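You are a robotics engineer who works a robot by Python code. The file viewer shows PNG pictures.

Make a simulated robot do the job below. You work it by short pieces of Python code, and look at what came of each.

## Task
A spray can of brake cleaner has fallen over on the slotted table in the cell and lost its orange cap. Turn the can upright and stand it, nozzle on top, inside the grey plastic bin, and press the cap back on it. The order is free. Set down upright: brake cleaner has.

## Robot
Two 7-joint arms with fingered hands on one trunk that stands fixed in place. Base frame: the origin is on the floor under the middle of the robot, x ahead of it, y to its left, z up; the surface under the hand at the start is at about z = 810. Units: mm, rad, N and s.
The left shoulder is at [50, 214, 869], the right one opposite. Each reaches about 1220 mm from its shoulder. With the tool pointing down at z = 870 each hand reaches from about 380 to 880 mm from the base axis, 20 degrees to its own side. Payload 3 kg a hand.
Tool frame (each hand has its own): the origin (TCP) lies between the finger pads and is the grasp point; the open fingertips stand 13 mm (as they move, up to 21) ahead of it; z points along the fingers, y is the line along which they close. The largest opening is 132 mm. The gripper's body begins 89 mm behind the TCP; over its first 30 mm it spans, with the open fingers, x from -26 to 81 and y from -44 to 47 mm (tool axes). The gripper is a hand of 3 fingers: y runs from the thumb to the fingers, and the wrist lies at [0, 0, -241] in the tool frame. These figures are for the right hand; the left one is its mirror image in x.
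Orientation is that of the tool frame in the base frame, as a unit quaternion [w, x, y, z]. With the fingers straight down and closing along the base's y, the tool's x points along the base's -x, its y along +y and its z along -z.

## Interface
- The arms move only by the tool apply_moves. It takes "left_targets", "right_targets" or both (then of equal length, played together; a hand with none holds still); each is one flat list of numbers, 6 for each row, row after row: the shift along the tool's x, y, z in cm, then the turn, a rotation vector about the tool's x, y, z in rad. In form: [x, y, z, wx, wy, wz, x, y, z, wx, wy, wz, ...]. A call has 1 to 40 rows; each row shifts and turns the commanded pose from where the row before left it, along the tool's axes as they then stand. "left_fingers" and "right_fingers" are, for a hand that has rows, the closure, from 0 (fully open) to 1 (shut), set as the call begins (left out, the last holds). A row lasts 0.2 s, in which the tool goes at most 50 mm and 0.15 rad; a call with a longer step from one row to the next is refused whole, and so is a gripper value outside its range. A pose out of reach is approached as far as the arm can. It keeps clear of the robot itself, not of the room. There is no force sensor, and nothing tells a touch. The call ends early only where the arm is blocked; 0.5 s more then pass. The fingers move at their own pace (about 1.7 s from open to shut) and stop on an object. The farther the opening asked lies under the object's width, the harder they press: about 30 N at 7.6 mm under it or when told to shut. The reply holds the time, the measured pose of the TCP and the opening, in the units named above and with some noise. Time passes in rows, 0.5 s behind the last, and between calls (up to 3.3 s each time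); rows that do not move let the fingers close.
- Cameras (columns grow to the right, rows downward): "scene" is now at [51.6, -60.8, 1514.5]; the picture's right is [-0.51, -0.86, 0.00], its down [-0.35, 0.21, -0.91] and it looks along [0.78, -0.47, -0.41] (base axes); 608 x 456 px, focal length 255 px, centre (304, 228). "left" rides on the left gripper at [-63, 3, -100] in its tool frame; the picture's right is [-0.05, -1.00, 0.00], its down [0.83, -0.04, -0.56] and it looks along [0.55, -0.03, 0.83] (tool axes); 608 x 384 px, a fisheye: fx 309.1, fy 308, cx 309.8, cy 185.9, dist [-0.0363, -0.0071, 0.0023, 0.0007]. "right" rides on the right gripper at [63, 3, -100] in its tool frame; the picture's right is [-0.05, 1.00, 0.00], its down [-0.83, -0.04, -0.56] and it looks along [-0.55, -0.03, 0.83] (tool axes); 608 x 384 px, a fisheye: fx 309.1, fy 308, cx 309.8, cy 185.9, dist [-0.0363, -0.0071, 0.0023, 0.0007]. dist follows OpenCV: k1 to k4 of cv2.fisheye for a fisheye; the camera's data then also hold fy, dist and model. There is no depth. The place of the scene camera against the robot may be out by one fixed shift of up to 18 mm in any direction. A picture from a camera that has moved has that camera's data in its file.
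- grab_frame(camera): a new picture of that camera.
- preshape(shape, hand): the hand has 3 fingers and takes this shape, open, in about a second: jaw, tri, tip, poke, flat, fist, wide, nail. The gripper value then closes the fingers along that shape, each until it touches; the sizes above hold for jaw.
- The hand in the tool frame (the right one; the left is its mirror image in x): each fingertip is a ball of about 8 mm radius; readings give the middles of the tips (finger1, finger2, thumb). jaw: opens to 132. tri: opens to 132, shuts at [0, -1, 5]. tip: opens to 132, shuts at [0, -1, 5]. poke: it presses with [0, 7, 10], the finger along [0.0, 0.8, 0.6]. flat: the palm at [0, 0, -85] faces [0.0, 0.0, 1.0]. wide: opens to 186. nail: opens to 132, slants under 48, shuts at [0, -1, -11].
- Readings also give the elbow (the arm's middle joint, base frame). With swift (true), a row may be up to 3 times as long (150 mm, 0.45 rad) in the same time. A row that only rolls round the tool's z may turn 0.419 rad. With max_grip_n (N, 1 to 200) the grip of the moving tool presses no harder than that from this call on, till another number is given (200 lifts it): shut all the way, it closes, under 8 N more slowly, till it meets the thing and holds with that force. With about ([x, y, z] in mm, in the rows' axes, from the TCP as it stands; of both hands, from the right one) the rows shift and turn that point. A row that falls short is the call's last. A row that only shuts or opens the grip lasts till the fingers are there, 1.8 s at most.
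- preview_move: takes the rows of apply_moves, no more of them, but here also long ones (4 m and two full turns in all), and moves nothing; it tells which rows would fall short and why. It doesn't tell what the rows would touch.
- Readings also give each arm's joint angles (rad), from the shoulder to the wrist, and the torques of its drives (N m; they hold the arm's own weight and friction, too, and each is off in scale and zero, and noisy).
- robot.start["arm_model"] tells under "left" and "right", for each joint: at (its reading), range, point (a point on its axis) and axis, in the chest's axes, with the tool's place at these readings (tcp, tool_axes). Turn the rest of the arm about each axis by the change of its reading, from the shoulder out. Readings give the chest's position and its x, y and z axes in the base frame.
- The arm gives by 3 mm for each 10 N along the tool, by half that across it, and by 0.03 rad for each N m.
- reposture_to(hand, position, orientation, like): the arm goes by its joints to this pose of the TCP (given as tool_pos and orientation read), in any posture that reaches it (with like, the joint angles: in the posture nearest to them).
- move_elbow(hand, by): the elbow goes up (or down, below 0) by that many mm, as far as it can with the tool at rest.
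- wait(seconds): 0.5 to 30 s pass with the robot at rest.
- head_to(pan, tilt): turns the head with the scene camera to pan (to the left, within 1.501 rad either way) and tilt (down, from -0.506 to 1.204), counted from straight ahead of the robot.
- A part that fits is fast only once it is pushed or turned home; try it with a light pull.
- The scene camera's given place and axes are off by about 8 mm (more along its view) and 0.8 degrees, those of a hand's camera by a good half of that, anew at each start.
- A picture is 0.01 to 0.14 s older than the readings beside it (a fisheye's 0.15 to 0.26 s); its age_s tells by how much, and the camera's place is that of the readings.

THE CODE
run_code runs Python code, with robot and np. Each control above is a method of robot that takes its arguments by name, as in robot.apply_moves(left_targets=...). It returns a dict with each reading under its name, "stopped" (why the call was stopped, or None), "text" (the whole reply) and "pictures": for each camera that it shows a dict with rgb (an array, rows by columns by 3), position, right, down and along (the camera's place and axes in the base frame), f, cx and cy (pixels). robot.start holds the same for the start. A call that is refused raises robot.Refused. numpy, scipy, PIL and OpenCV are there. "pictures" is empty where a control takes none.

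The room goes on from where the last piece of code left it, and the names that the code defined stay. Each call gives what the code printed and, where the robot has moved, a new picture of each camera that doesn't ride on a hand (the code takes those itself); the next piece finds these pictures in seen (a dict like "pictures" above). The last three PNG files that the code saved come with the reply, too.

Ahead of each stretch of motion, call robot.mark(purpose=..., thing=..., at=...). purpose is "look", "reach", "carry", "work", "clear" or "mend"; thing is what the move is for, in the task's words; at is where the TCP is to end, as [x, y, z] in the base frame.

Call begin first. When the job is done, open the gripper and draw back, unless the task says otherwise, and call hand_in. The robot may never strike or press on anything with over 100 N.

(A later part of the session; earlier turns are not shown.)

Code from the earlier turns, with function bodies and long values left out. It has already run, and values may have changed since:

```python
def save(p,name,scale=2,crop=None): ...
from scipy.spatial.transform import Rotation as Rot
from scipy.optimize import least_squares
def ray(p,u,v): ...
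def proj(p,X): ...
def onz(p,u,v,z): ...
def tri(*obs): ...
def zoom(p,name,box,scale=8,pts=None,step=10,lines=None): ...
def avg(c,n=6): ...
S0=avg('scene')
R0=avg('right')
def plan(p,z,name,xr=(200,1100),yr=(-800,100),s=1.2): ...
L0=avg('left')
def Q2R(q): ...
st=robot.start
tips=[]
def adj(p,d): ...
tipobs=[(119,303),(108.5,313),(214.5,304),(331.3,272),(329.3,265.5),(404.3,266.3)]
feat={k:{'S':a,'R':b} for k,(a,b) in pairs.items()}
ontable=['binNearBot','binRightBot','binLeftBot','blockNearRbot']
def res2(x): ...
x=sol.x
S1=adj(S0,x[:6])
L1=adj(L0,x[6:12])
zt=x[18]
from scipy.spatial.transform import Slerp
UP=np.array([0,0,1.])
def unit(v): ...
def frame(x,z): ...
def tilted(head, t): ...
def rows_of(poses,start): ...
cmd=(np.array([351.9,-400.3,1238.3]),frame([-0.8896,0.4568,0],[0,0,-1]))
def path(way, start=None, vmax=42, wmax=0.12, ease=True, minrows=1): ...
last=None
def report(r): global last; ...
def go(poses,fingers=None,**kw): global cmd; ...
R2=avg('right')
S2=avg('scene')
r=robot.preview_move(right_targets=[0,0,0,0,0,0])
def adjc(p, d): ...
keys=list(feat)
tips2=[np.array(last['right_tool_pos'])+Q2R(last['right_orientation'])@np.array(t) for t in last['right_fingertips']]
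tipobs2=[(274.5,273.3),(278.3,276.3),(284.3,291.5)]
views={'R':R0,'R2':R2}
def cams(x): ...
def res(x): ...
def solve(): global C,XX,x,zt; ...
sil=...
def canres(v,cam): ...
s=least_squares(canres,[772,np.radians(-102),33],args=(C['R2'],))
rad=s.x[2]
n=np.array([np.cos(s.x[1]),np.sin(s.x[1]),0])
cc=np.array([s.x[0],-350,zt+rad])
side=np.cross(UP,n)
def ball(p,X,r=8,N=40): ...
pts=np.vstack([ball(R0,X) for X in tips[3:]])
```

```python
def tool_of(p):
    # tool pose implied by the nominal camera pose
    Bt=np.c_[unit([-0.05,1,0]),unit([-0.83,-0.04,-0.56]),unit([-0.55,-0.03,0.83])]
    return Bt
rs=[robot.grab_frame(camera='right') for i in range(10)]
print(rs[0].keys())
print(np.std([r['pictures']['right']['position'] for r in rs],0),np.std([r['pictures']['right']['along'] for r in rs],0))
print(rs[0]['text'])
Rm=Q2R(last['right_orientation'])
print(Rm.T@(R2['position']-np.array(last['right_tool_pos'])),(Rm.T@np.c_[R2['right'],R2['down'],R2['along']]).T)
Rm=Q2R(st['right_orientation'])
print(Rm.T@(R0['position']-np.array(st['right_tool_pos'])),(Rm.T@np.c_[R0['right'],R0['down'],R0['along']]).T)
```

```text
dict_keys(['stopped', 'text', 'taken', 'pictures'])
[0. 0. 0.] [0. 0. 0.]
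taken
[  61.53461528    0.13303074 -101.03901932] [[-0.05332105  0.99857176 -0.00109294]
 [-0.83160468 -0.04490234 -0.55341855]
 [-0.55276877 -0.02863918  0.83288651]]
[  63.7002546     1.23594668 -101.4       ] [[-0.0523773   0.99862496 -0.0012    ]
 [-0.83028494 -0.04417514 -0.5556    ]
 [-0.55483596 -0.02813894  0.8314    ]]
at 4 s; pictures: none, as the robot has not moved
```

```python
Bt=np.c_[[-0.0523,0.9986,0],[-0.8310,-0.0436,-0.5546],[-0.5538,-0.0290,0.8321]]
u_,_,vt_=np.linalg.svd(Bt);Bt=u_@vt_
CT={**{k:R0[k] for k in ['f','fy','cx','cy','dist','model']},'position':np.array([63,3,-100.]),'right':Bt[:,0],'down':Bt[:,1],'along':Bt[:,2]}
def tool_of(p):
    Rm=np.c_[p['right'],p['down'],p['along']]@Bt.T;u_,_,vt_=np.linalg.svd(Rm);Rm=u_@vt_
    return p['position']-Rm@CT['position'],Rm
print(tool_of(R2)[0],cmd[0],Rot.from_matrix(cmd[1].T@tool_of(R2)[1]).as_rotvec(),tool_of(R0)[0])
tt2=np.array([[12,54,5],[-12,54,5],[0,-55,4.]]);tt0=np.array([[12,74,5],[-12,74,5],[0,-75,4.]])
pts=np.vstack([ball(CT,X) for X in tt2]);zoom(R2,'r.png',(150,110,490,220),4,pts=pts)
pts=np.vstack([ball(CT,X) for X in tt0]);zoom(R0,'r2.png',(120,110,520,220),3,pts=pts)
tipsil=[(tt2[0],[(419,139),(420.5,130),(425,124.5),(421,146),(425,151.5)]),(tt2[1],[(412.8,184),(414.5,176),(419,170.7),(414.5,193),(419,198.5)]),(tt2[2],[(204.5,174),(202.5,165),(197,158),(203.5,181),(200,188)])]
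tips2=[tool_of(R2)[0]+tool_of(R2)[1]@t for t in tt2]
def res(x):
    C=cams(x);zt=x[18];nv=19+6*len(views);X=x[nv:].reshape(-1,3)
    r=[x[0:3]/12,x[3:6]/0.01,x[6:9]/3,x[9:12]/0.006,x[12:15]/3,x[15:18]/0.006,[(zt-810)/5],(x[19:nv].reshape(-1,6)/[1,1,1,.003,.003,.003]).ravel()]
    r.append((proj(C['S'],tips+tips2)-np.array(tipobs+tipobs2)).ravel()/1.0)
    ct=adjc(CT,x[12:18])
    for c,uvs in tipsil:
        for uv in uvs:
            o,d=ray(ct,*uv);r.append([(np.linalg.norm(np.cross(c-o,d))-8.3)/1.2])
    for k,Xk in zip(keys,X):
        for c,uv in feat[k].items(): r.append((proj(C[c],Xk)[0]-uv)/0.8)
        if k in ontable: r.append([(Xk[2]-zt)/1])
    return np.concatenate(r)
solve();print(x[19:31].round(4))
s=least_squares(canres,[772,np.radians(-102),33],args=(C['R2'],));print(s.x,np.degrees(s.x[1]),np.round(s.fun,2))
```

```text
[ 760.10983359 -409.80858144  951.84200332] [ 760.60858104 -408.88003686  953.        ] [ 0.00290324 -0.00390655 -0.00211547] [ 350.53246235 -401.31297002 1239.47689763]
[ -0.0353  -5.3227 -12.7025  -0.015   -0.0092  -0.0135  -2.1047  -1.2987
   0.7634  -0.0029   0.0048  -0.0081   0.9115   2.4285  -4.9949   0.001
  -0.0056  -0.0063 810.7936] 17.70340642509901
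sd [2.0573 2.0869 2.0614 0.0032 0.0037 0.0035 3.4518 2.9584 2.9696 0.005
 0.0066 0.0069 0.799  0.8468 1.1532 0.0042 0.0044 0.0051 3.5945]
binNearTop [ 735.1 -610.7  882.6] {'S': [0.4, 0.4], 'R': [0.2, 0.2]}
binNearBot [ 725.  -604.9  810.8] {'S': [-0.0, 0.0], 'R': [-0.0, -0.0]}
binLeftTop [ 910.8 -577.3  899.9] {'S': [-0.1, -0.3], 'R': [-0.1, -0.2]}
binRightTop [ 778.  -886.4  868.7] {'S': [-0.0, -0.0], 'R': [-0.0, -0.0]}
binRightBot [ 755.1 -855.2  810.8] {'S': [-0.6, 0.5], 'R': [-0.3, 0.2]}
binLeftBot [ 915.1 -581.1  810.8] {'S': [-0.4, -0.5], 'R': [-0.2, -0.3]}
blockFarL [ 892.8 -391.5  838.3] {'S': [-0.3, -1.0], 'R': [-0.2, -0.4]}
blockFarR [ 863.2 -496.3  836.3] {'S': [-0.1, -0.2], 'R': [-0.1, -0.1]}
blockNearR [ 806.5 -481.   836. ] {'S': [-0.1, 0.2], 'R': [-0.1, 0.2], 'R2': [-0.0, -0.0]}
blockNearRbot [ 806.8 -479.5  810.8] {'S': [-0.4, -0.5], 'R': [-0.2, -0.2], 'R2': [-0.0, -0.0]}
nozzle [ 754.8 -427.9  843.7] {'S': [0.2, -0.2], 'R': [-1.1, -0.0], 'R2': [0.0, -0.3]}
capTop [ 523.2 -475.9  848.9] {'S': [0.2, 0.1], 'R': [0.1, 0.1]}
brushEndTop [ 591.7 -498.7  833.2] {'S': [0.6, 0.3], 'R': [0.3, 0.2]}
screw [ 308.8 -335.7  840.4] {'L': [0.6, -0.2], 'R': [0.2, 0.0], 'S': [-0.1, 0.4]}
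dash [ 244.4 -475.7  843.3] {'L': [-0.1, -0.0], 'R': [-0.4, -0.2], 'S': [-0.5, -0.0]}
dispc [ 260.8 -497.7  841.4] {'L': [-0.1, 0.2], 'R': [0.1, 0.2], 'S': [0.2, 0.0]}
tealbtn [ 405.4 -522.5  860.2] {'R': [0.6, -0.1], 'S': [0.2, 0.2], 'R2': [-0.1, 0.4]}
tealscrew [ 424.6 -453.1  813.3] {'R': [0.4, -0.0], 'S': [0.0, 0.2], 'R2': [-0.1, 0.3]}
lcd1 [ 404.9 -472.3  859.3] {'R': [0.1, -0.0], 'S': [0.8, -0.3], 'R2': [0.1, -0.2]}
lcd2 [ 422.7 -515.9  859.5] {'R': [1.0, -0.3], 'S': [0.3, 0.1], 'R2': [-0.1, 0.5]}
msw [ 173.4 -653.6  837.6] {'L': [-0.2, 0.3], 'R': [0.0, 0.2]}
lockline [ 197.  -530.2  836.5] {'L': [0.1, -0.2], 'R': [-0.0, -0.2]}
slowline [ 177.  -608.3  836.6] {'L': [-0.2, 0.3], 'R': [0.0, 0.2]}
[ 0.8056 -0.162   0.4318  0.0017  0.0008  0.0016  0.2017  0.2413 -0.3407
 -0.0012 -0.0009 -0.0069]
[776.04415232  -1.83967431  31.86525631] -105.40557385308902 [-0.37 -0.14  0.02  0.02  0.22  0.25 -0.37 -0.21  0.09  0.25  0.24]
at 4 s; pictures: r.png, r2.png
```

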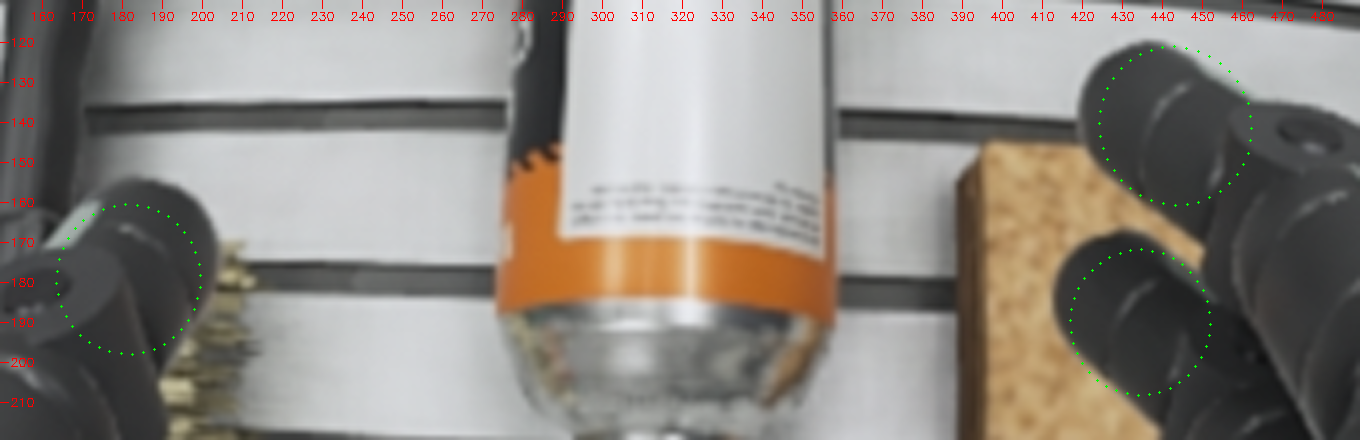

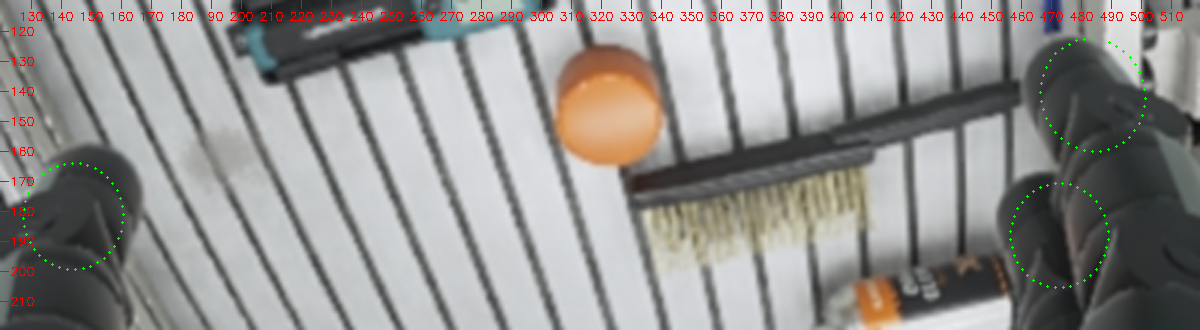

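```python
rad=s.x[2];n=np.array([np.cos(s.x[1]),np.sin(s.x[1]),0]);cc=np.array([s.x[0],-350,zt+rad]);side=np.cross(UP,n)
for nm,uv,h in [('base',(320,31),rad),('orange end',(317,184),rad),('rim end',(317,191),rad),('valve',(315,221.5),15),('tip',(314,238.5),7)]:
    X=onz(C['R2'],*uv,zt+rad+h);print(nm,X.round(1),((X-cc)@n).round(1))
canbase=cc+n*((onz(C['R2'],320,31,zt+2*rad)-cc)@n)
for z in [860,880,900,920,940]:
    print(z,'rail', ((onz(C['R2'],320,11,z)-canbase)@n).round(1), ((onz(C['S'],244,320,z)-canbase)@n).round(1))
G=canbase+86*n+[0,0,2.5];RG=frame(-n+UP,-n-UP);print(canbase,G)
ps=path([(G+18*n+45*UP,RG),(G,RG)],vmax=28)
print(len(ps),robot.preview_move(right_targets=rows_of(ps,cmd))['text'])
robot.mark(purpose='reach',thing='spray can of brake cleaner',at=[float(v) for v in G])
r=go(ps,fingers=0.375)
R3=avg('right');save(R3,'r.png',2);print(tool_of(R3)[0])
```

```text
base [ 796.4 -277.3  874.5] -75.4
orange end [ 763.9 -399.8  874.5] 51.2
rim end [ 762.8 -404.3  874.5] 55.9
valve [ 756.9 -422.   857.7] 74.5
tip [ 753.3 -433.2  849.7] 86.3
860 rail -38.1 -7.9
880 rail -18.8 -7.9
900 rail 0.5 -7.8
920 rail 19.8 -7.7
940 rail 39.1 -7.7
[ 796.08641126 -277.26467624  842.65885279] [ 773.24051939 -360.1746589   845.15885279]
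7 every row is in reach
right fingertips at the last pose, as now bent (base frame): [[829.0, -363.0, 849.0], [824.0, -379.0, 833.0], [721.0, -343.0, 842.0]]
t 5.2 stopped None pos [ 772.7 -360.6  844.2] err [-0.5 -0.4 -1. ] roterr(tool) [ 0.0007 -0.0006  0.0001] open 82.5
  tips [[12.9, 49.2, 6.0], [-11.9, 48.8, 5.9], [-0.4, -50.1, 3.7]] 
  q [0.511, 0.412, 0.01, 0.154, 0.745, 0.517, -0.379] tau [0.04, -17.84, 1.11, -5.38, 1.31, 0.5, 0.12] elbow [505.4, -478.1, 1156.4]
[ 770.9212252  -360.94769226  844.90614202]
at 5 s; pictures: scene, r.png
```

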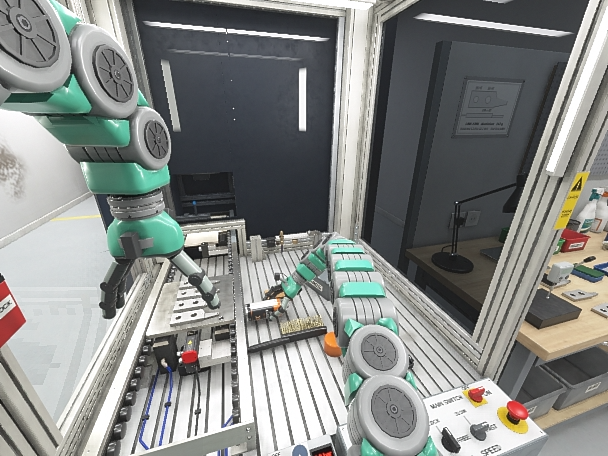

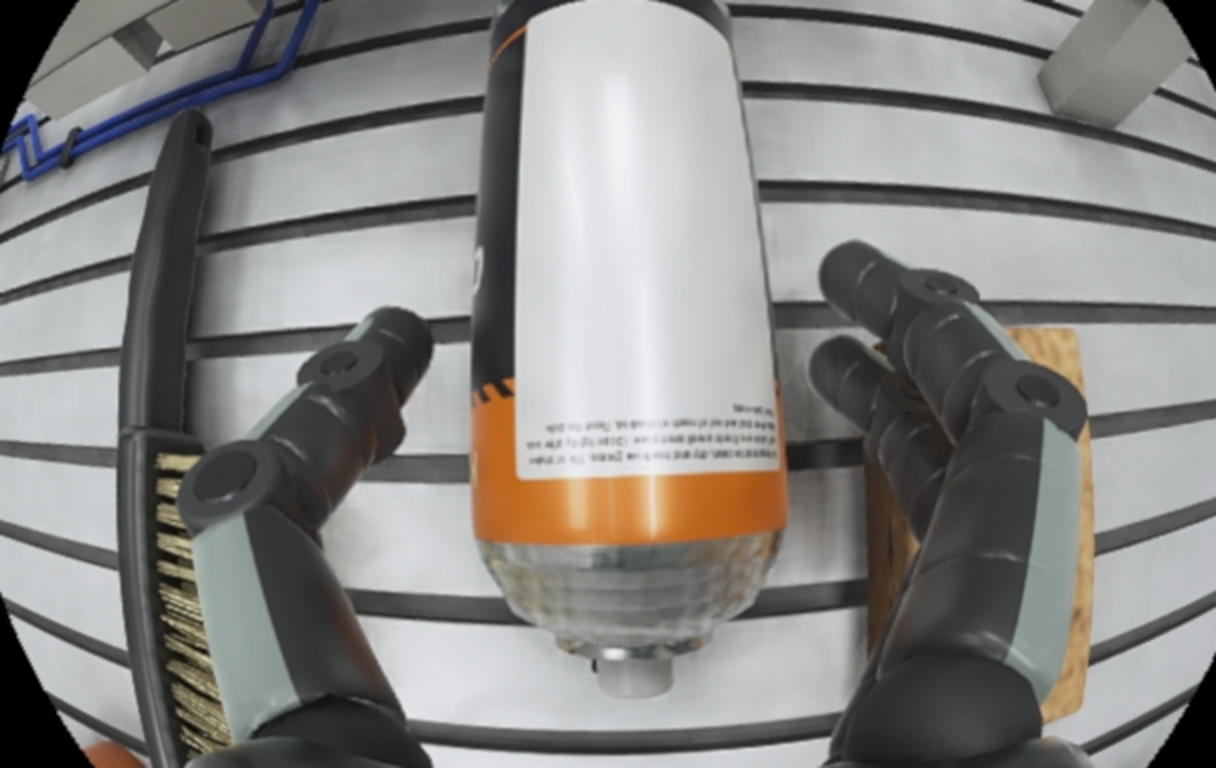

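```python
r=go([cmd],fingers=1.0,max_grip_n=40)
R4=avg('right',2);save(R4,'r.png',2);print(tool_of(R4)[0])
```

```text
t 7.2 stopped None pos [ 772.5 -360.1  844.7] err [-0.7  0.1 -0.5] roterr(tool) [-0.0018 -0.0019  0.002 ] open 58.0
  tips [[13.0, 36.8, 4.8], [-12.7, 35.9, 5.3], [0.0, -38.4, 4.0]] 
  q [0.511, 0.412, 0.01, 0.154, 0.745, 0.515, -0.379] tau [0.34, -25.97, 1.79, -7.17, 2.12, 0.53, 0.02] elbow [505.4, -478.1, 1156.4]
[ 770.86488879 -361.71961609  843.56572686]
at 7 s; pictures: scene, r.png
```

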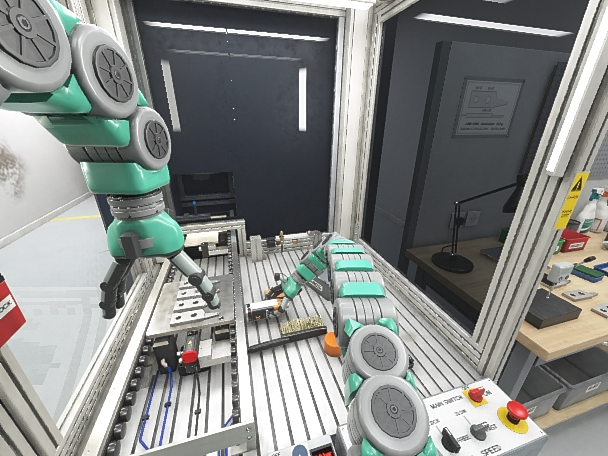

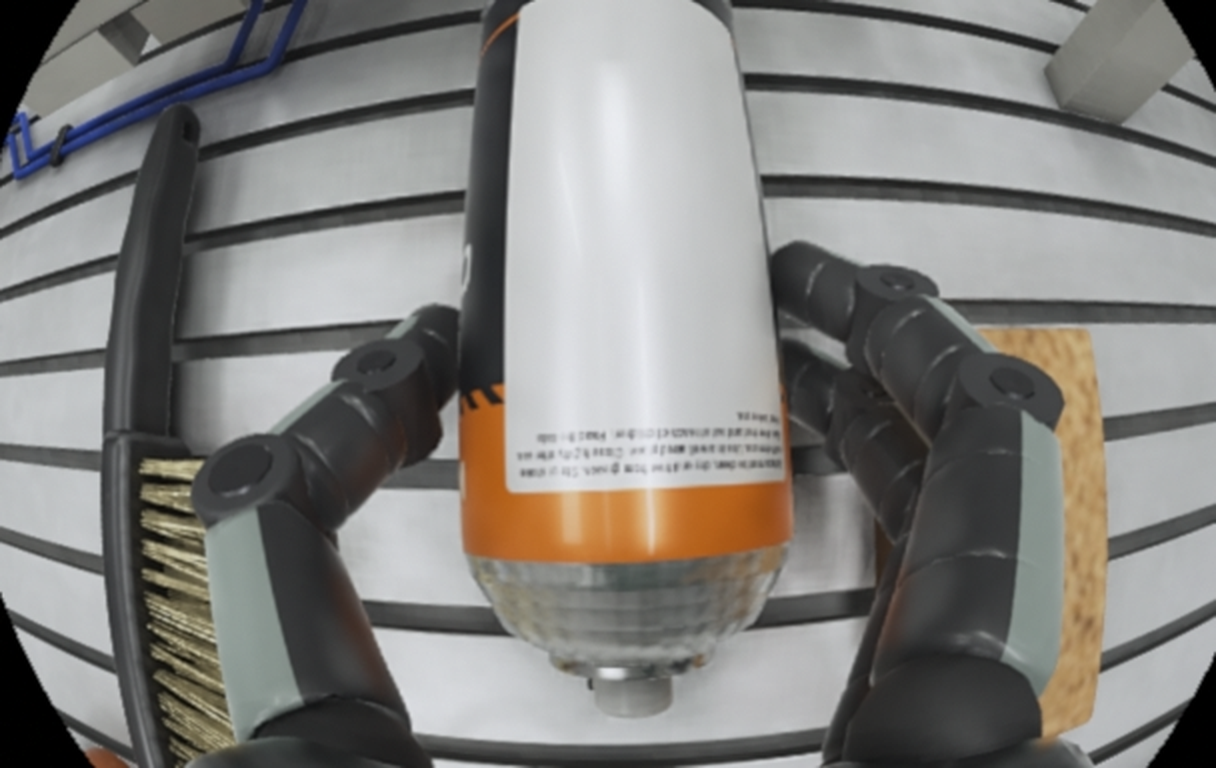

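```python
from scipy.ndimage import map_coordinates, gaussian_filter
ct=adjc(CT,x[12:18]);mount=x[12:18].copy()
def edge(img,p0,p1,ch=None,sign=0):
    # strongest colour change on the segment p0-p1
    p0=np.array(p0,float);p1=np.array(p1,float);L=np.linalg.norm(p1-p0);N=int(L*5)+1
    t=np.linspace(0,1,N);pp=p0+np.outer(t,p1-p0)
    v=np.stack([map_coordinates(img[...,c].astype(float),[pp[:,1],pp[:,0]],order=3) for c in range(3)],1)
    if ch is not None: v=(v@np.array(ch))[:,None]
    g=np.gradient(gaussian_filter(v,(2,0)),axis=0)
    g=np.linalg.norm(g,axis=1) if not sign else sign*g[:,0]
    i=np.argmax(g[2:-2])+2
    return pp[i]
def can_edges(img):
    L=[edge(img,(u-6,v),(u+6,v)) for u,v in [(239.5,20),(237,40),(235,70),(233.5,90),(232,120),(230.5,225),(230.5,255),(231,270)]]
    Rr=[edge(img,(u-5,v),(u+5,v)) for u,v in [(368.5,20),(374,55),(378,75),(383,110),(396,245),(396,260)]]
    O=[edge(img,(u,v-8),(u,v+8),ch=[1,0,-1],sign=-1) for u,v in [(240,278),(255,279),(270,280),(290,281),(310,281),(330,280),(350,278),(370,275),(385,272)]]
    return np.array(L+Rr),np.array(O)
def fitcan(img,cam,r_,init=None,E=None):
    Sil,O=E or can_edges(img)
    def geo(v):
        a=unit(np.array([-np.cos(v[3]),v[4],-np.sin(v[3])]));return v[:3],a
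    def f(v):
        c,a=geo(v);out=[]
        for uv in Sil:
            o,d=ray(cam,*uv);m=unit(np.cross(a,d));out.append(abs((o-c)@m)-r_)
        for uv in O:
            o,d=ray(cam,*uv);X=o+d*((c-o)@a)/(d@a)
            # nearest approach of the ray to the ring
            w=o-c;dp=d-a*(d@a);wp=w-a*(w@a);A=dp@dp;B=dp@wp;Cc=wp@wp-r_**2
            tt=(-B-np.sqrt(max(B*B-A*Cc,0)))/A;out.append((w+tt*d)@a)
        return out
    s=least_squares(f,[-28,0,-28,np.pi/4,0]);c,a=geo(s.x)
    return c,a,np.round(s.fun,2),Sil,O
for r_ in [31,32,33]:
    c,a,fun,Sil,O=fitcan(R4['rgb'],ct,r_)
    foot=c-a*(c@a)
    print(r_,'ring',c.round(1),'axis',a.round(3),np.degrees(np.arctan2(-a[2],-a[0])).round(2),'foot',foot.round(1),'ring from TCP',(c@a).round(1),'world',(cmd[0]+cmd[1]@foot).round(1),(cmd[1]@a).round(3),np.abs(fun).max())
zoom(R4,'r.png',(200,0,430,384),3,pts=np.vstack([Sil,O]),step=20)
```

```text
31 ring [-26.4   0.2 -29.5] axis [-0.693  0.016 -0.72 ] 46.1 foot [ 1.1 -0.4 -1. ] ring from TCP 39.6 world [ 772.9 -360.1  846.6] [-0.251 -0.968  0.019] 0.27
32 ring [-29.3   0.1 -27.1] axis [-0.693  0.016 -0.72 ] 46.1 foot [-1.7 -0.5  1.6] ring from TCP 39.8 world [ 772.7 -360.1  842.8] [-0.251 -0.968  0.019] 0.28
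33 ring [-32.2  -0.  -24.6] axis [-0.693  0.016 -0.72 ] 46.1 foot [-4.4 -0.6  4.2] ring from TCP 40.1 world [ 772.6 -360.1  839. ] [-0.251 -0.968  0.019] 0.29
at 7 s; pictures: r.png
```

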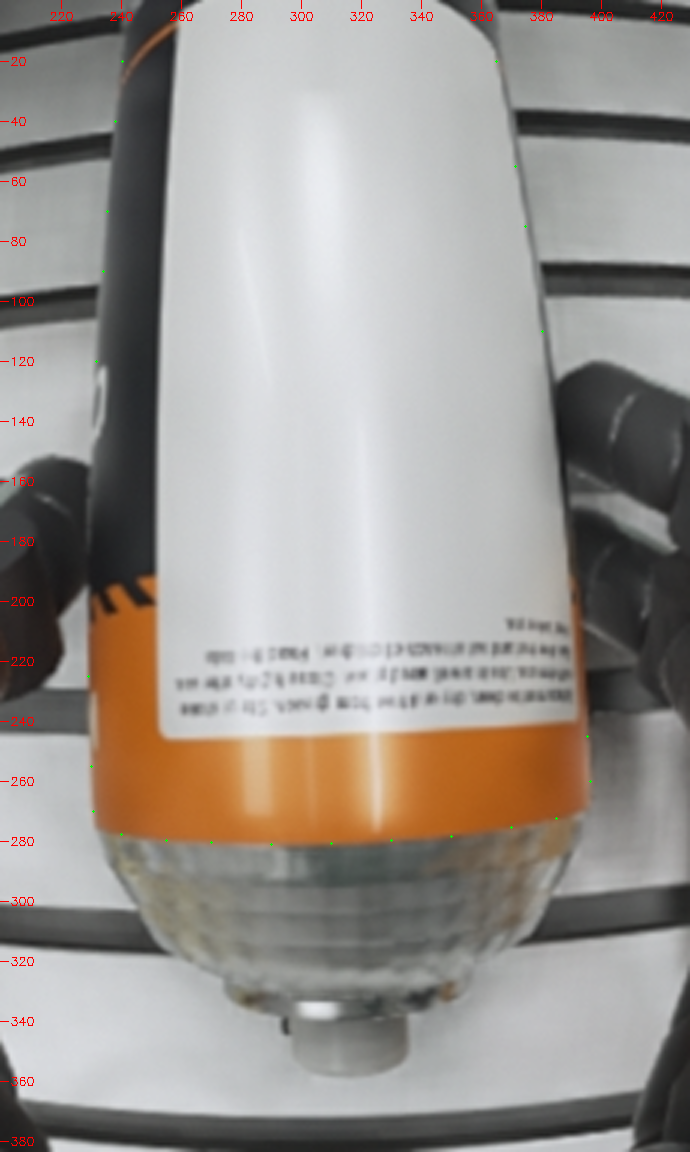

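```python
c,a,fun,Sil,O=fitcan(R4['rgb'],ct,32)
def upright(Rn,a):
    w=Rn@a;ax=np.cross(w,UP);return Rot.from_rotvec(unit(ax)*np.arccos(w@UP)).as_matrix()@Rn
RP=upright(tilted(-32,45),a)
Pl=np.array([810,-688,900.])
sl=Slerp([0,1],Rot.from_matrix([RG,RP]))
way=[(G+25*n+65*UP,sl(0.04).as_matrix()),(np.array([785,-520,1005.]),sl(0.55).as_matrix()),(Pl+[0,0,100],RP)]
ps=path(way,vmax=35,wmax=0.11)
for p,Q in ps:
    b=p+Q@(-87*a);print(p.round(),b.round(),'lowest',(b[2]-32*np.sqrt(1-((Q@a)[2])**2+1e-9)).round(),'wrist',(p-241*Q[:,2]).round())
print(len(ps),robot.preview_move(right_targets=rows_of(ps+path([(Pl,RP)],start=ps[-1]),cmd))['text'])
```

```text
[ 772. -364.  857.] [ 793. -279.  854.] lowest 822.0 wrist [ 727. -527. 1028.]
[ 769. -371.  880.] [ 790. -287.  877.] lowest 845.0 wrist [ 725. -532. 1054.]
[ 767. -385.  911.] [ 785. -300.  905.] lowest 873.0 wrist [ 723. -540. 1090.]
[ 767. -405.  936.] [ 782. -320.  923.] lowest 892.0 wrist [ 726. -547. 1126.]
[ 769. -420.  954.] [ 779. -336.  934.] lowest 903.0 wrist [ 729. -548. 1154.]
[ 771. -434.  967.] [ 777. -352.  941.] lowest 910.0 wrist [ 730. -547. 1176.]
[ 773. -448.  978.] [ 776. -367.  945.] lowest 915.0 wrist [ 731. -544. 1195.]
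[ 775. -461.  987.] [ 775. -383.  947.] lowest 918.0 wrist [ 730. -541. 1210.]
[ 778. -474.  994.] [ 775. -400.  948.] lowest 921.0 wrist [ 729. -537. 1222.]
[ 780. -488. 1000.] [ 775. -419.  947.] lowest 921.0 wrist [ 727. -534. 1230.]
[ 782. -502. 1003.] [ 775. -439.  945.] lowest 921.0 wrist [ 723. -532. 1235.]
[ 785. -519. 1005.] [ 776. -461.  941.] lowest 919.0 wrist [ 719. -532. 1236.]
[ 787. -537. 1005.] [ 778. -485.  936.] lowest 916.0 wrist [ 714. -534. 1235.]
[ 790. -556. 1005.] [ 781. -510.  931.] lowest 914.0 wrist [ 708. -538. 1231.]
[ 793. -575. 1005.] [ 784. -537.  927.] lowest 913.0 wrist [ 702. -543. 1226.]
[ 796. -596. 1004.] [ 788. -565.  923.] lowest 912.0 wrist [ 696. -551. 1219.]
[ 799. -618. 1004.] [ 792. -594.  920.] lowest 911.0 wrist [ 689. -560. 1210.]
[ 803. -640. 1003.] [ 797. -624.  918.] lowest 911.0 wrist [ 682. -571. 1200.]
[ 806. -663. 1002.] [ 803. -655.  915.] lowest 912.0 wrist [ 675. -585. 1188.]
[ 809. -680. 1001.] [ 808. -677.  914.] lowest 913.0 wrist [ 669. -596. 1178.]
[ 810. -688. 1000.] [ 810. -688.  913.] lowest 913.0 wrist [ 667. -602. 1174.]
21 every row is in reach
right fingertips at the last pose, as now bent (base frame): [[825.0, -654.0, 889.0], [839.0, -665.0, 906.0], [791.0, -723.0, 897.0]]
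at 7 s; pictures: scene
```

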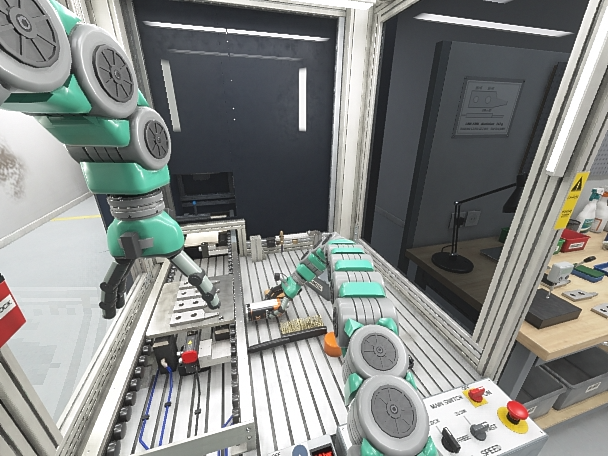

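```python
way=[(G+32*n+65*UP,sl(0.04).as_matrix()),(np.array([785,-520,1018.]),sl(0.55).as_matrix()),(Pl+[0,0,112],RP)]
ps=path(way,vmax=35,wmax=0.11)
robot.mark(purpose='carry',thing='spray can of brake cleaner',at=[float(v) for v in Pl])
r=go(ps)
R5=avg('right',2);R5=avg('right',3);S5=avg('scene');save(R5,'r.png',2);print(tool_of(R5)[0])
zoom(S5,'s.png',(235,180,400,370),6)
```

```text
t 11.9 stopped None pos [ 808.3 -688.5 1014. ] err [-1.7 -0.5  2. ] roterr(tool) [ 0.0014  0.     -0.0065] open 57.9
  tips [[13.0, 36.8, 4.8], [-12.7, 35.9, 5.3], [0.0, -38.4, 4.0]] 
  q [0.953, 0.295, -0.276, 0.185, 0.351, 0.225, -1.573] tau [-0.04, -25.11, 7.05, -14.28, 0.05, -1.89, 0.08] elbow [432.5, -456.9, 1273.3]
[ 806.47963493 -689.04594726 1014.36720586]
at 12 s; pictures: scene, r.png, s.png
```

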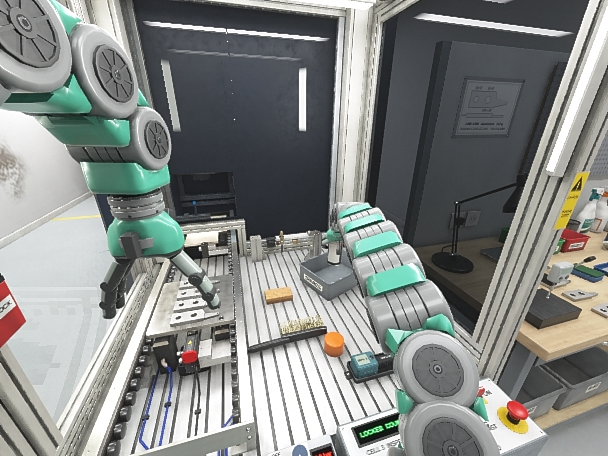

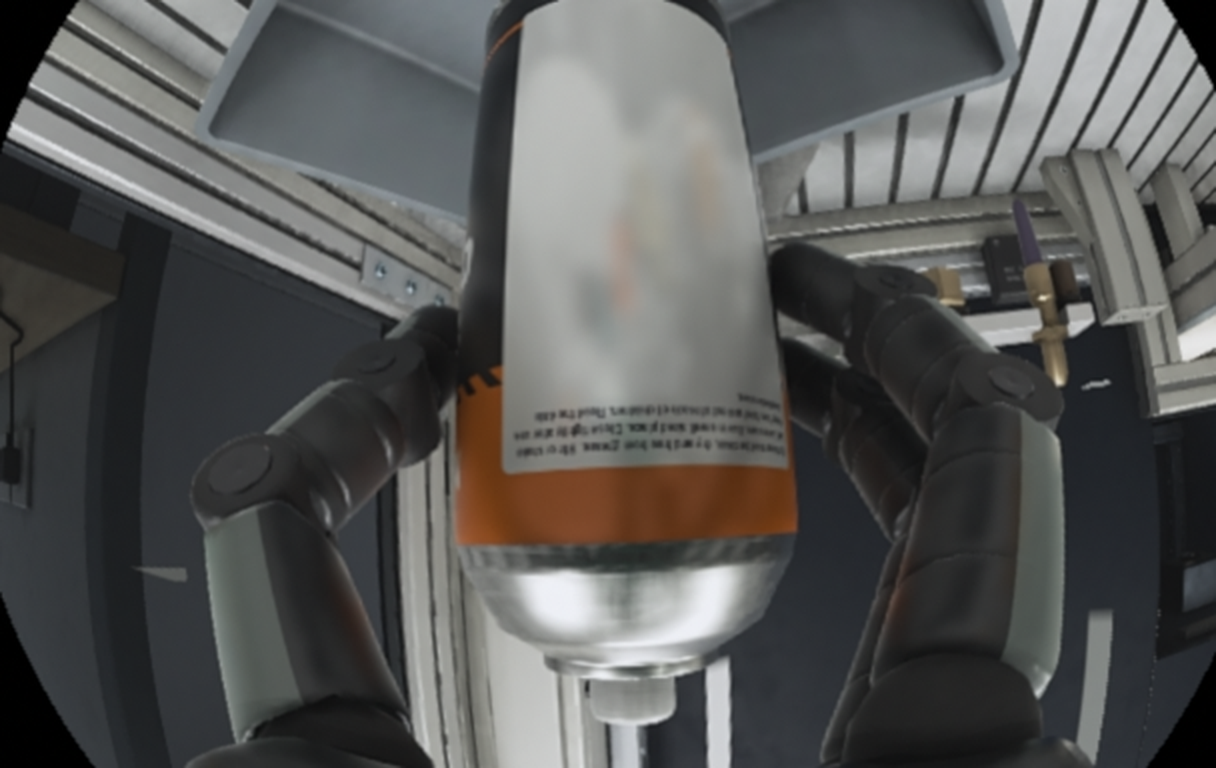

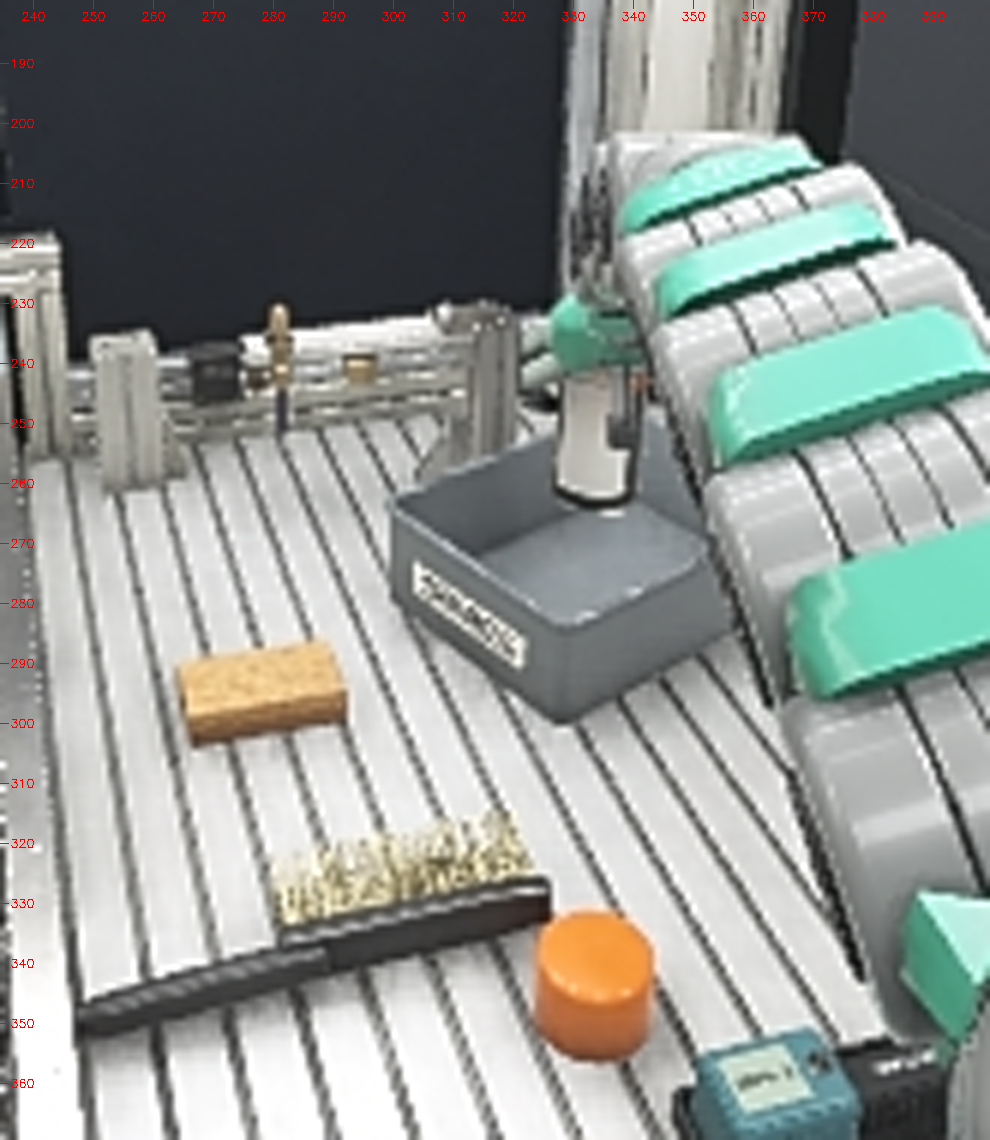

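```python
img=R5['rgb']
Ls=[edge(img,(u-5,v),(u+5,v)) for u,v in [(242,25),(239,50),(237,75),(235,100),(229,215),(228.5,235),(228.5,255)]]
Rs_=[edge(img,(u-5,v),(u+5,v)) for u,v in [(368,30),(373,55),(381,100),(383,112),(396,225),(397.5,245),(398,258)]]
O=[edge(img,(u,v-8),(u,v+8),ch=[1,0,-1],sign=-1) for u,v in [(240,272),(255,272),(270,272),(290,272),(310,271),(330,270),(350,269),(370,268),(385,267)]]
c5,a5,fun,Sil,O=fitcan(img,ct,32,E=(np.array(Ls+Rs_),np.array(O)))
print(c5.round(1),a5.round(3),np.degrees(np.arctan2(-a5[2],-a5[0])),c5@a5,(c5-a5*(c5@a5)).round(1),fun)
zoom(R5,'r.png',(200,0,430,384),3,pts=np.vstack([Sil,O]),step=20)
zoom(R5,'r2.png',(80,0,260,130),6);zoom(R5,'r3.png',(350,0,540,130),6)
```

```text
[-25.5  -0.4 -30.5] [-0.623  0.012 -0.782] 51.459355833319464 39.71707737068117 [-0.7 -0.8  0.6] [ 0.39 -0.19 -0.02 -0.38 -0.57  0.48  0.26  0.25  0.05 -0.28 -0.29 -0.45
  0.4   0.29 -0.18 -0.05 -0.01  0.15  0.05  0.16  0.03 -0.03 -0.12]
at 12 s; pictures: r.png, r2.png, r3.png
```

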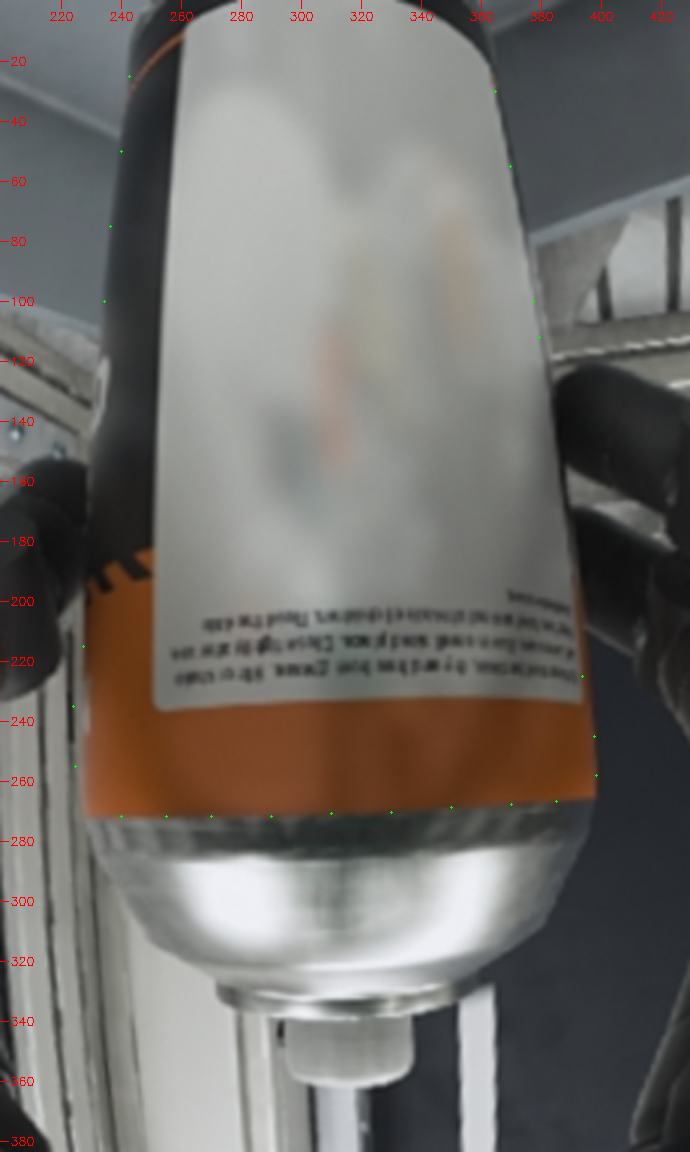

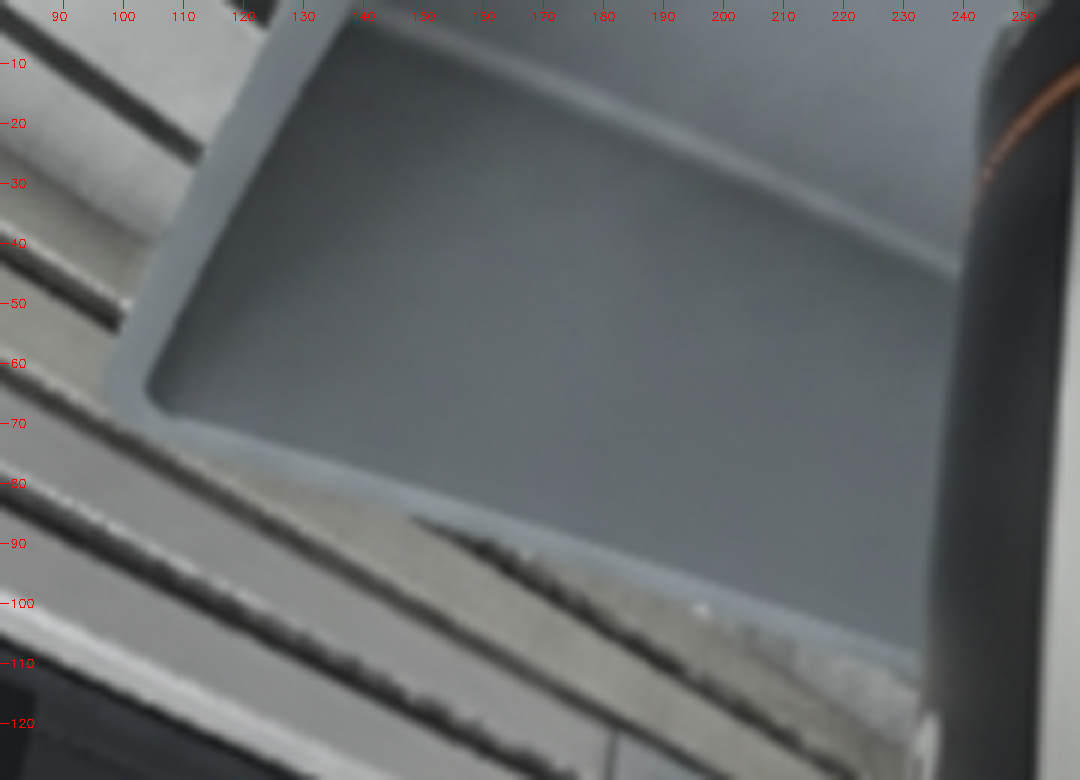

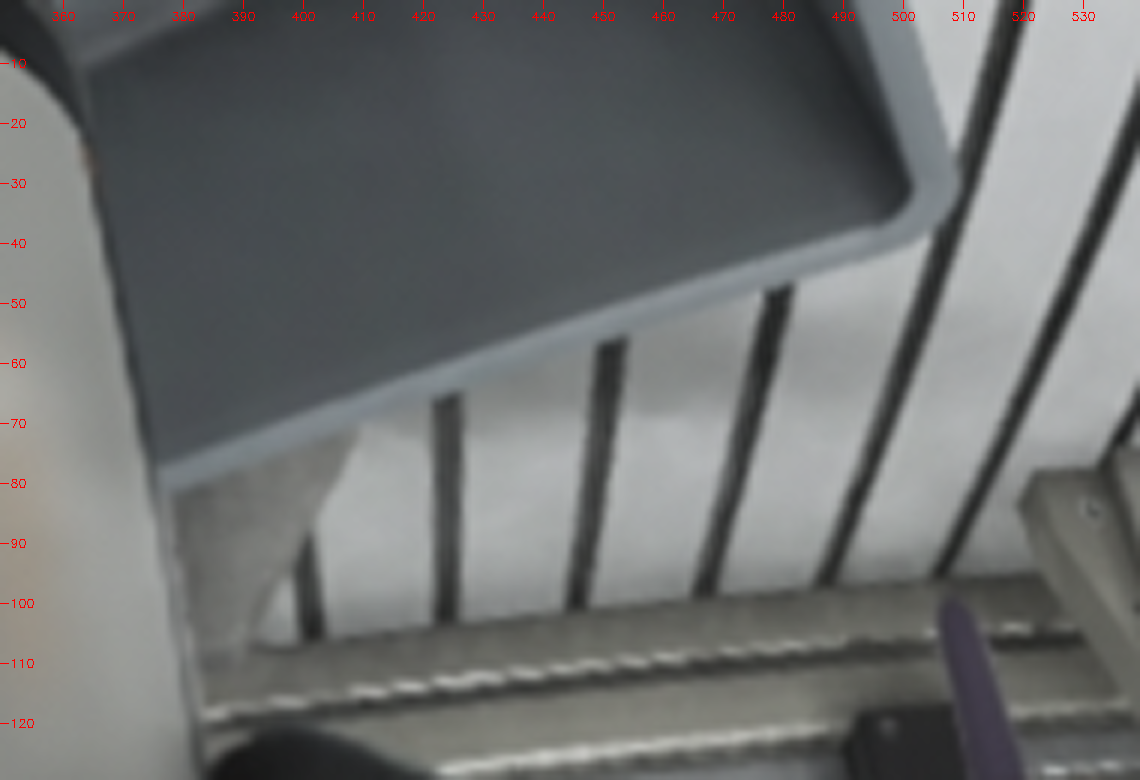

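```python
c5w=adjc(R5,mount)
print(tri((c5w,507,37),(C['S'],299.5,263.5),(C['R'],362,300)),tri((c5w,99,68),(C['S'],369.5,264),(C['R'],234,297)))
for z in [884]:
    print([onz(C['R'],*uv,z).round() for uv in [(315.5,259.5),(362,300),(284,331),(234,297)]])
# floor / wall junction seen from two sides
for z in [810,814,818]:
    print(z,[onz(c5w,*uv,z).round(1) for uv in [(150,5),(238,44),(365,9.5),(383,1)]],[onz(C['R'],*uv,z).round(1) for uv in [(286,306.5),(341,284),(259,288.5)]])
RP=upright(tilted(-32,38.5),a5)
Pl=np.array([810,-688,900.5])
ps=path([(Pl+[0,0,45],RP),(Pl+[0,0,9],RP)],vmax=25,wmax=0.05);ps=ps[:-1]+[(Pl+[0,0,h],RP) for h in (9,4.5,1.5,0)]
print([p.round(1).tolist() for p,_ in ps],robot.preview_move(right_targets=rows_of(ps,cmd))['text'])
```

```text
(array([ 910.9, -577. ,  901.7]), [np.float64(3.9), np.float64(2.9), np.float64(1.0)]) (array([ 750. , -856.1,  897.2]), [np.float64(4.8), np.float64(4.2), np.float64(0.6)])
[array([ 733., -610.,  884.]), array([ 934., -585.,  884.]), array([ 972., -852.,  884.]), array([ 762., -870.,  884.])]
810 [array([ 779.2, -856.5,  810. ]), array([ 897.8, -843.5,  810. ]), array([ 934.3, -697.4,  810. ]), array([ 931.5, -675.2,  810. ])] [array([ 949.5, -834.5,  810. ]), array([ 929. , -638.3,  810. ]), array([ 835.1, -852.1,  810. ])]
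814 [array([ 778. , -852.5,  814. ]), array([ 894.6, -839.8,  814. ]), array([ 930.5, -696.1,  814. ]), array([ 927.7, -674.3,  814. ])] [array([ 944.6, -831. ,  814. ]), array([ 924.2, -636.3,  814. ]), array([ 831.1, -848.5,  814. ])]
818 [array([ 776.8, -848.5,  818. ]), array([ 891.4, -836. ,  818. ]), array([ 926.6, -694.8,  818. ]), array([ 923.9, -673.5,  818. ])] [array([ 939.7, -827.6,  818. ]), array([ 919.5, -634.3,  818. ]), array([ 827. , -844.8,  818. ])]
[[810.0, -688.0, 1005.8], [810.0, -688.0, 991.9], [810.0, -688.0, 971.7], [810.0, -688.0, 951.4], [810.0, -688.0, 931.2], [810.0, -688.0, 916.6], [810.0, -688.0, 909.5], [810.0, -688.0, 905.0], [810.0, -688.0, 902.0], [810.0, -688.0, 900.5]] every row is in reach
right fingertips at the last pose, as now bent (base frame): [[824.0, -654.0, 890.0], [839.0, -665.0, 905.0], [791.0, -723.0, 897.0]]
at 12 s; pictures: scene
```

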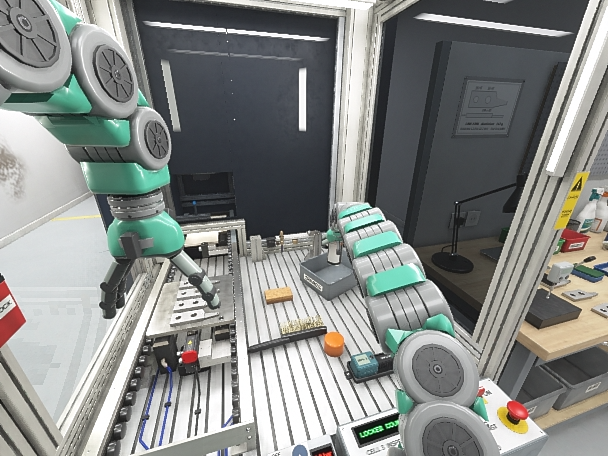

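```python
robot.mark(purpose='carry',thing='spray can of brake cleaner',at=[float(v) for v in Pl])
r=go(ps)
R6=avg('right',2);R6=avg('right',3);S6=avg('scene');save(R6,'r.png',2);print(tool_of(R6)[0])
zoom(S6,'s.png',(285,220,385,320),9)
```

```text
t 14.1 stopped None pos [ 809.8 -688.7  901.3] err [-0.2 -0.7  0.8] roterr(tool) [ 0.0008 -0.0014 -0.0045] open 57.9
  tips [[13.0, 36.8, 4.8], [-12.7, 35.9, 5.3], [0.0, -38.4, 4.0]] 
  q [0.946, 0.346, -0.283, 0.187, 0.265, 0.208, -1.522] tau [-0.48, -21.97, 4.56, -8.51, 0.06, -1.18, 0.06] elbow [453.5, -478.5, 1211.8]
[ 808.17044127 -688.85282163  902.54363357]
at 14 s; pictures: scene, r.png, s.png
```

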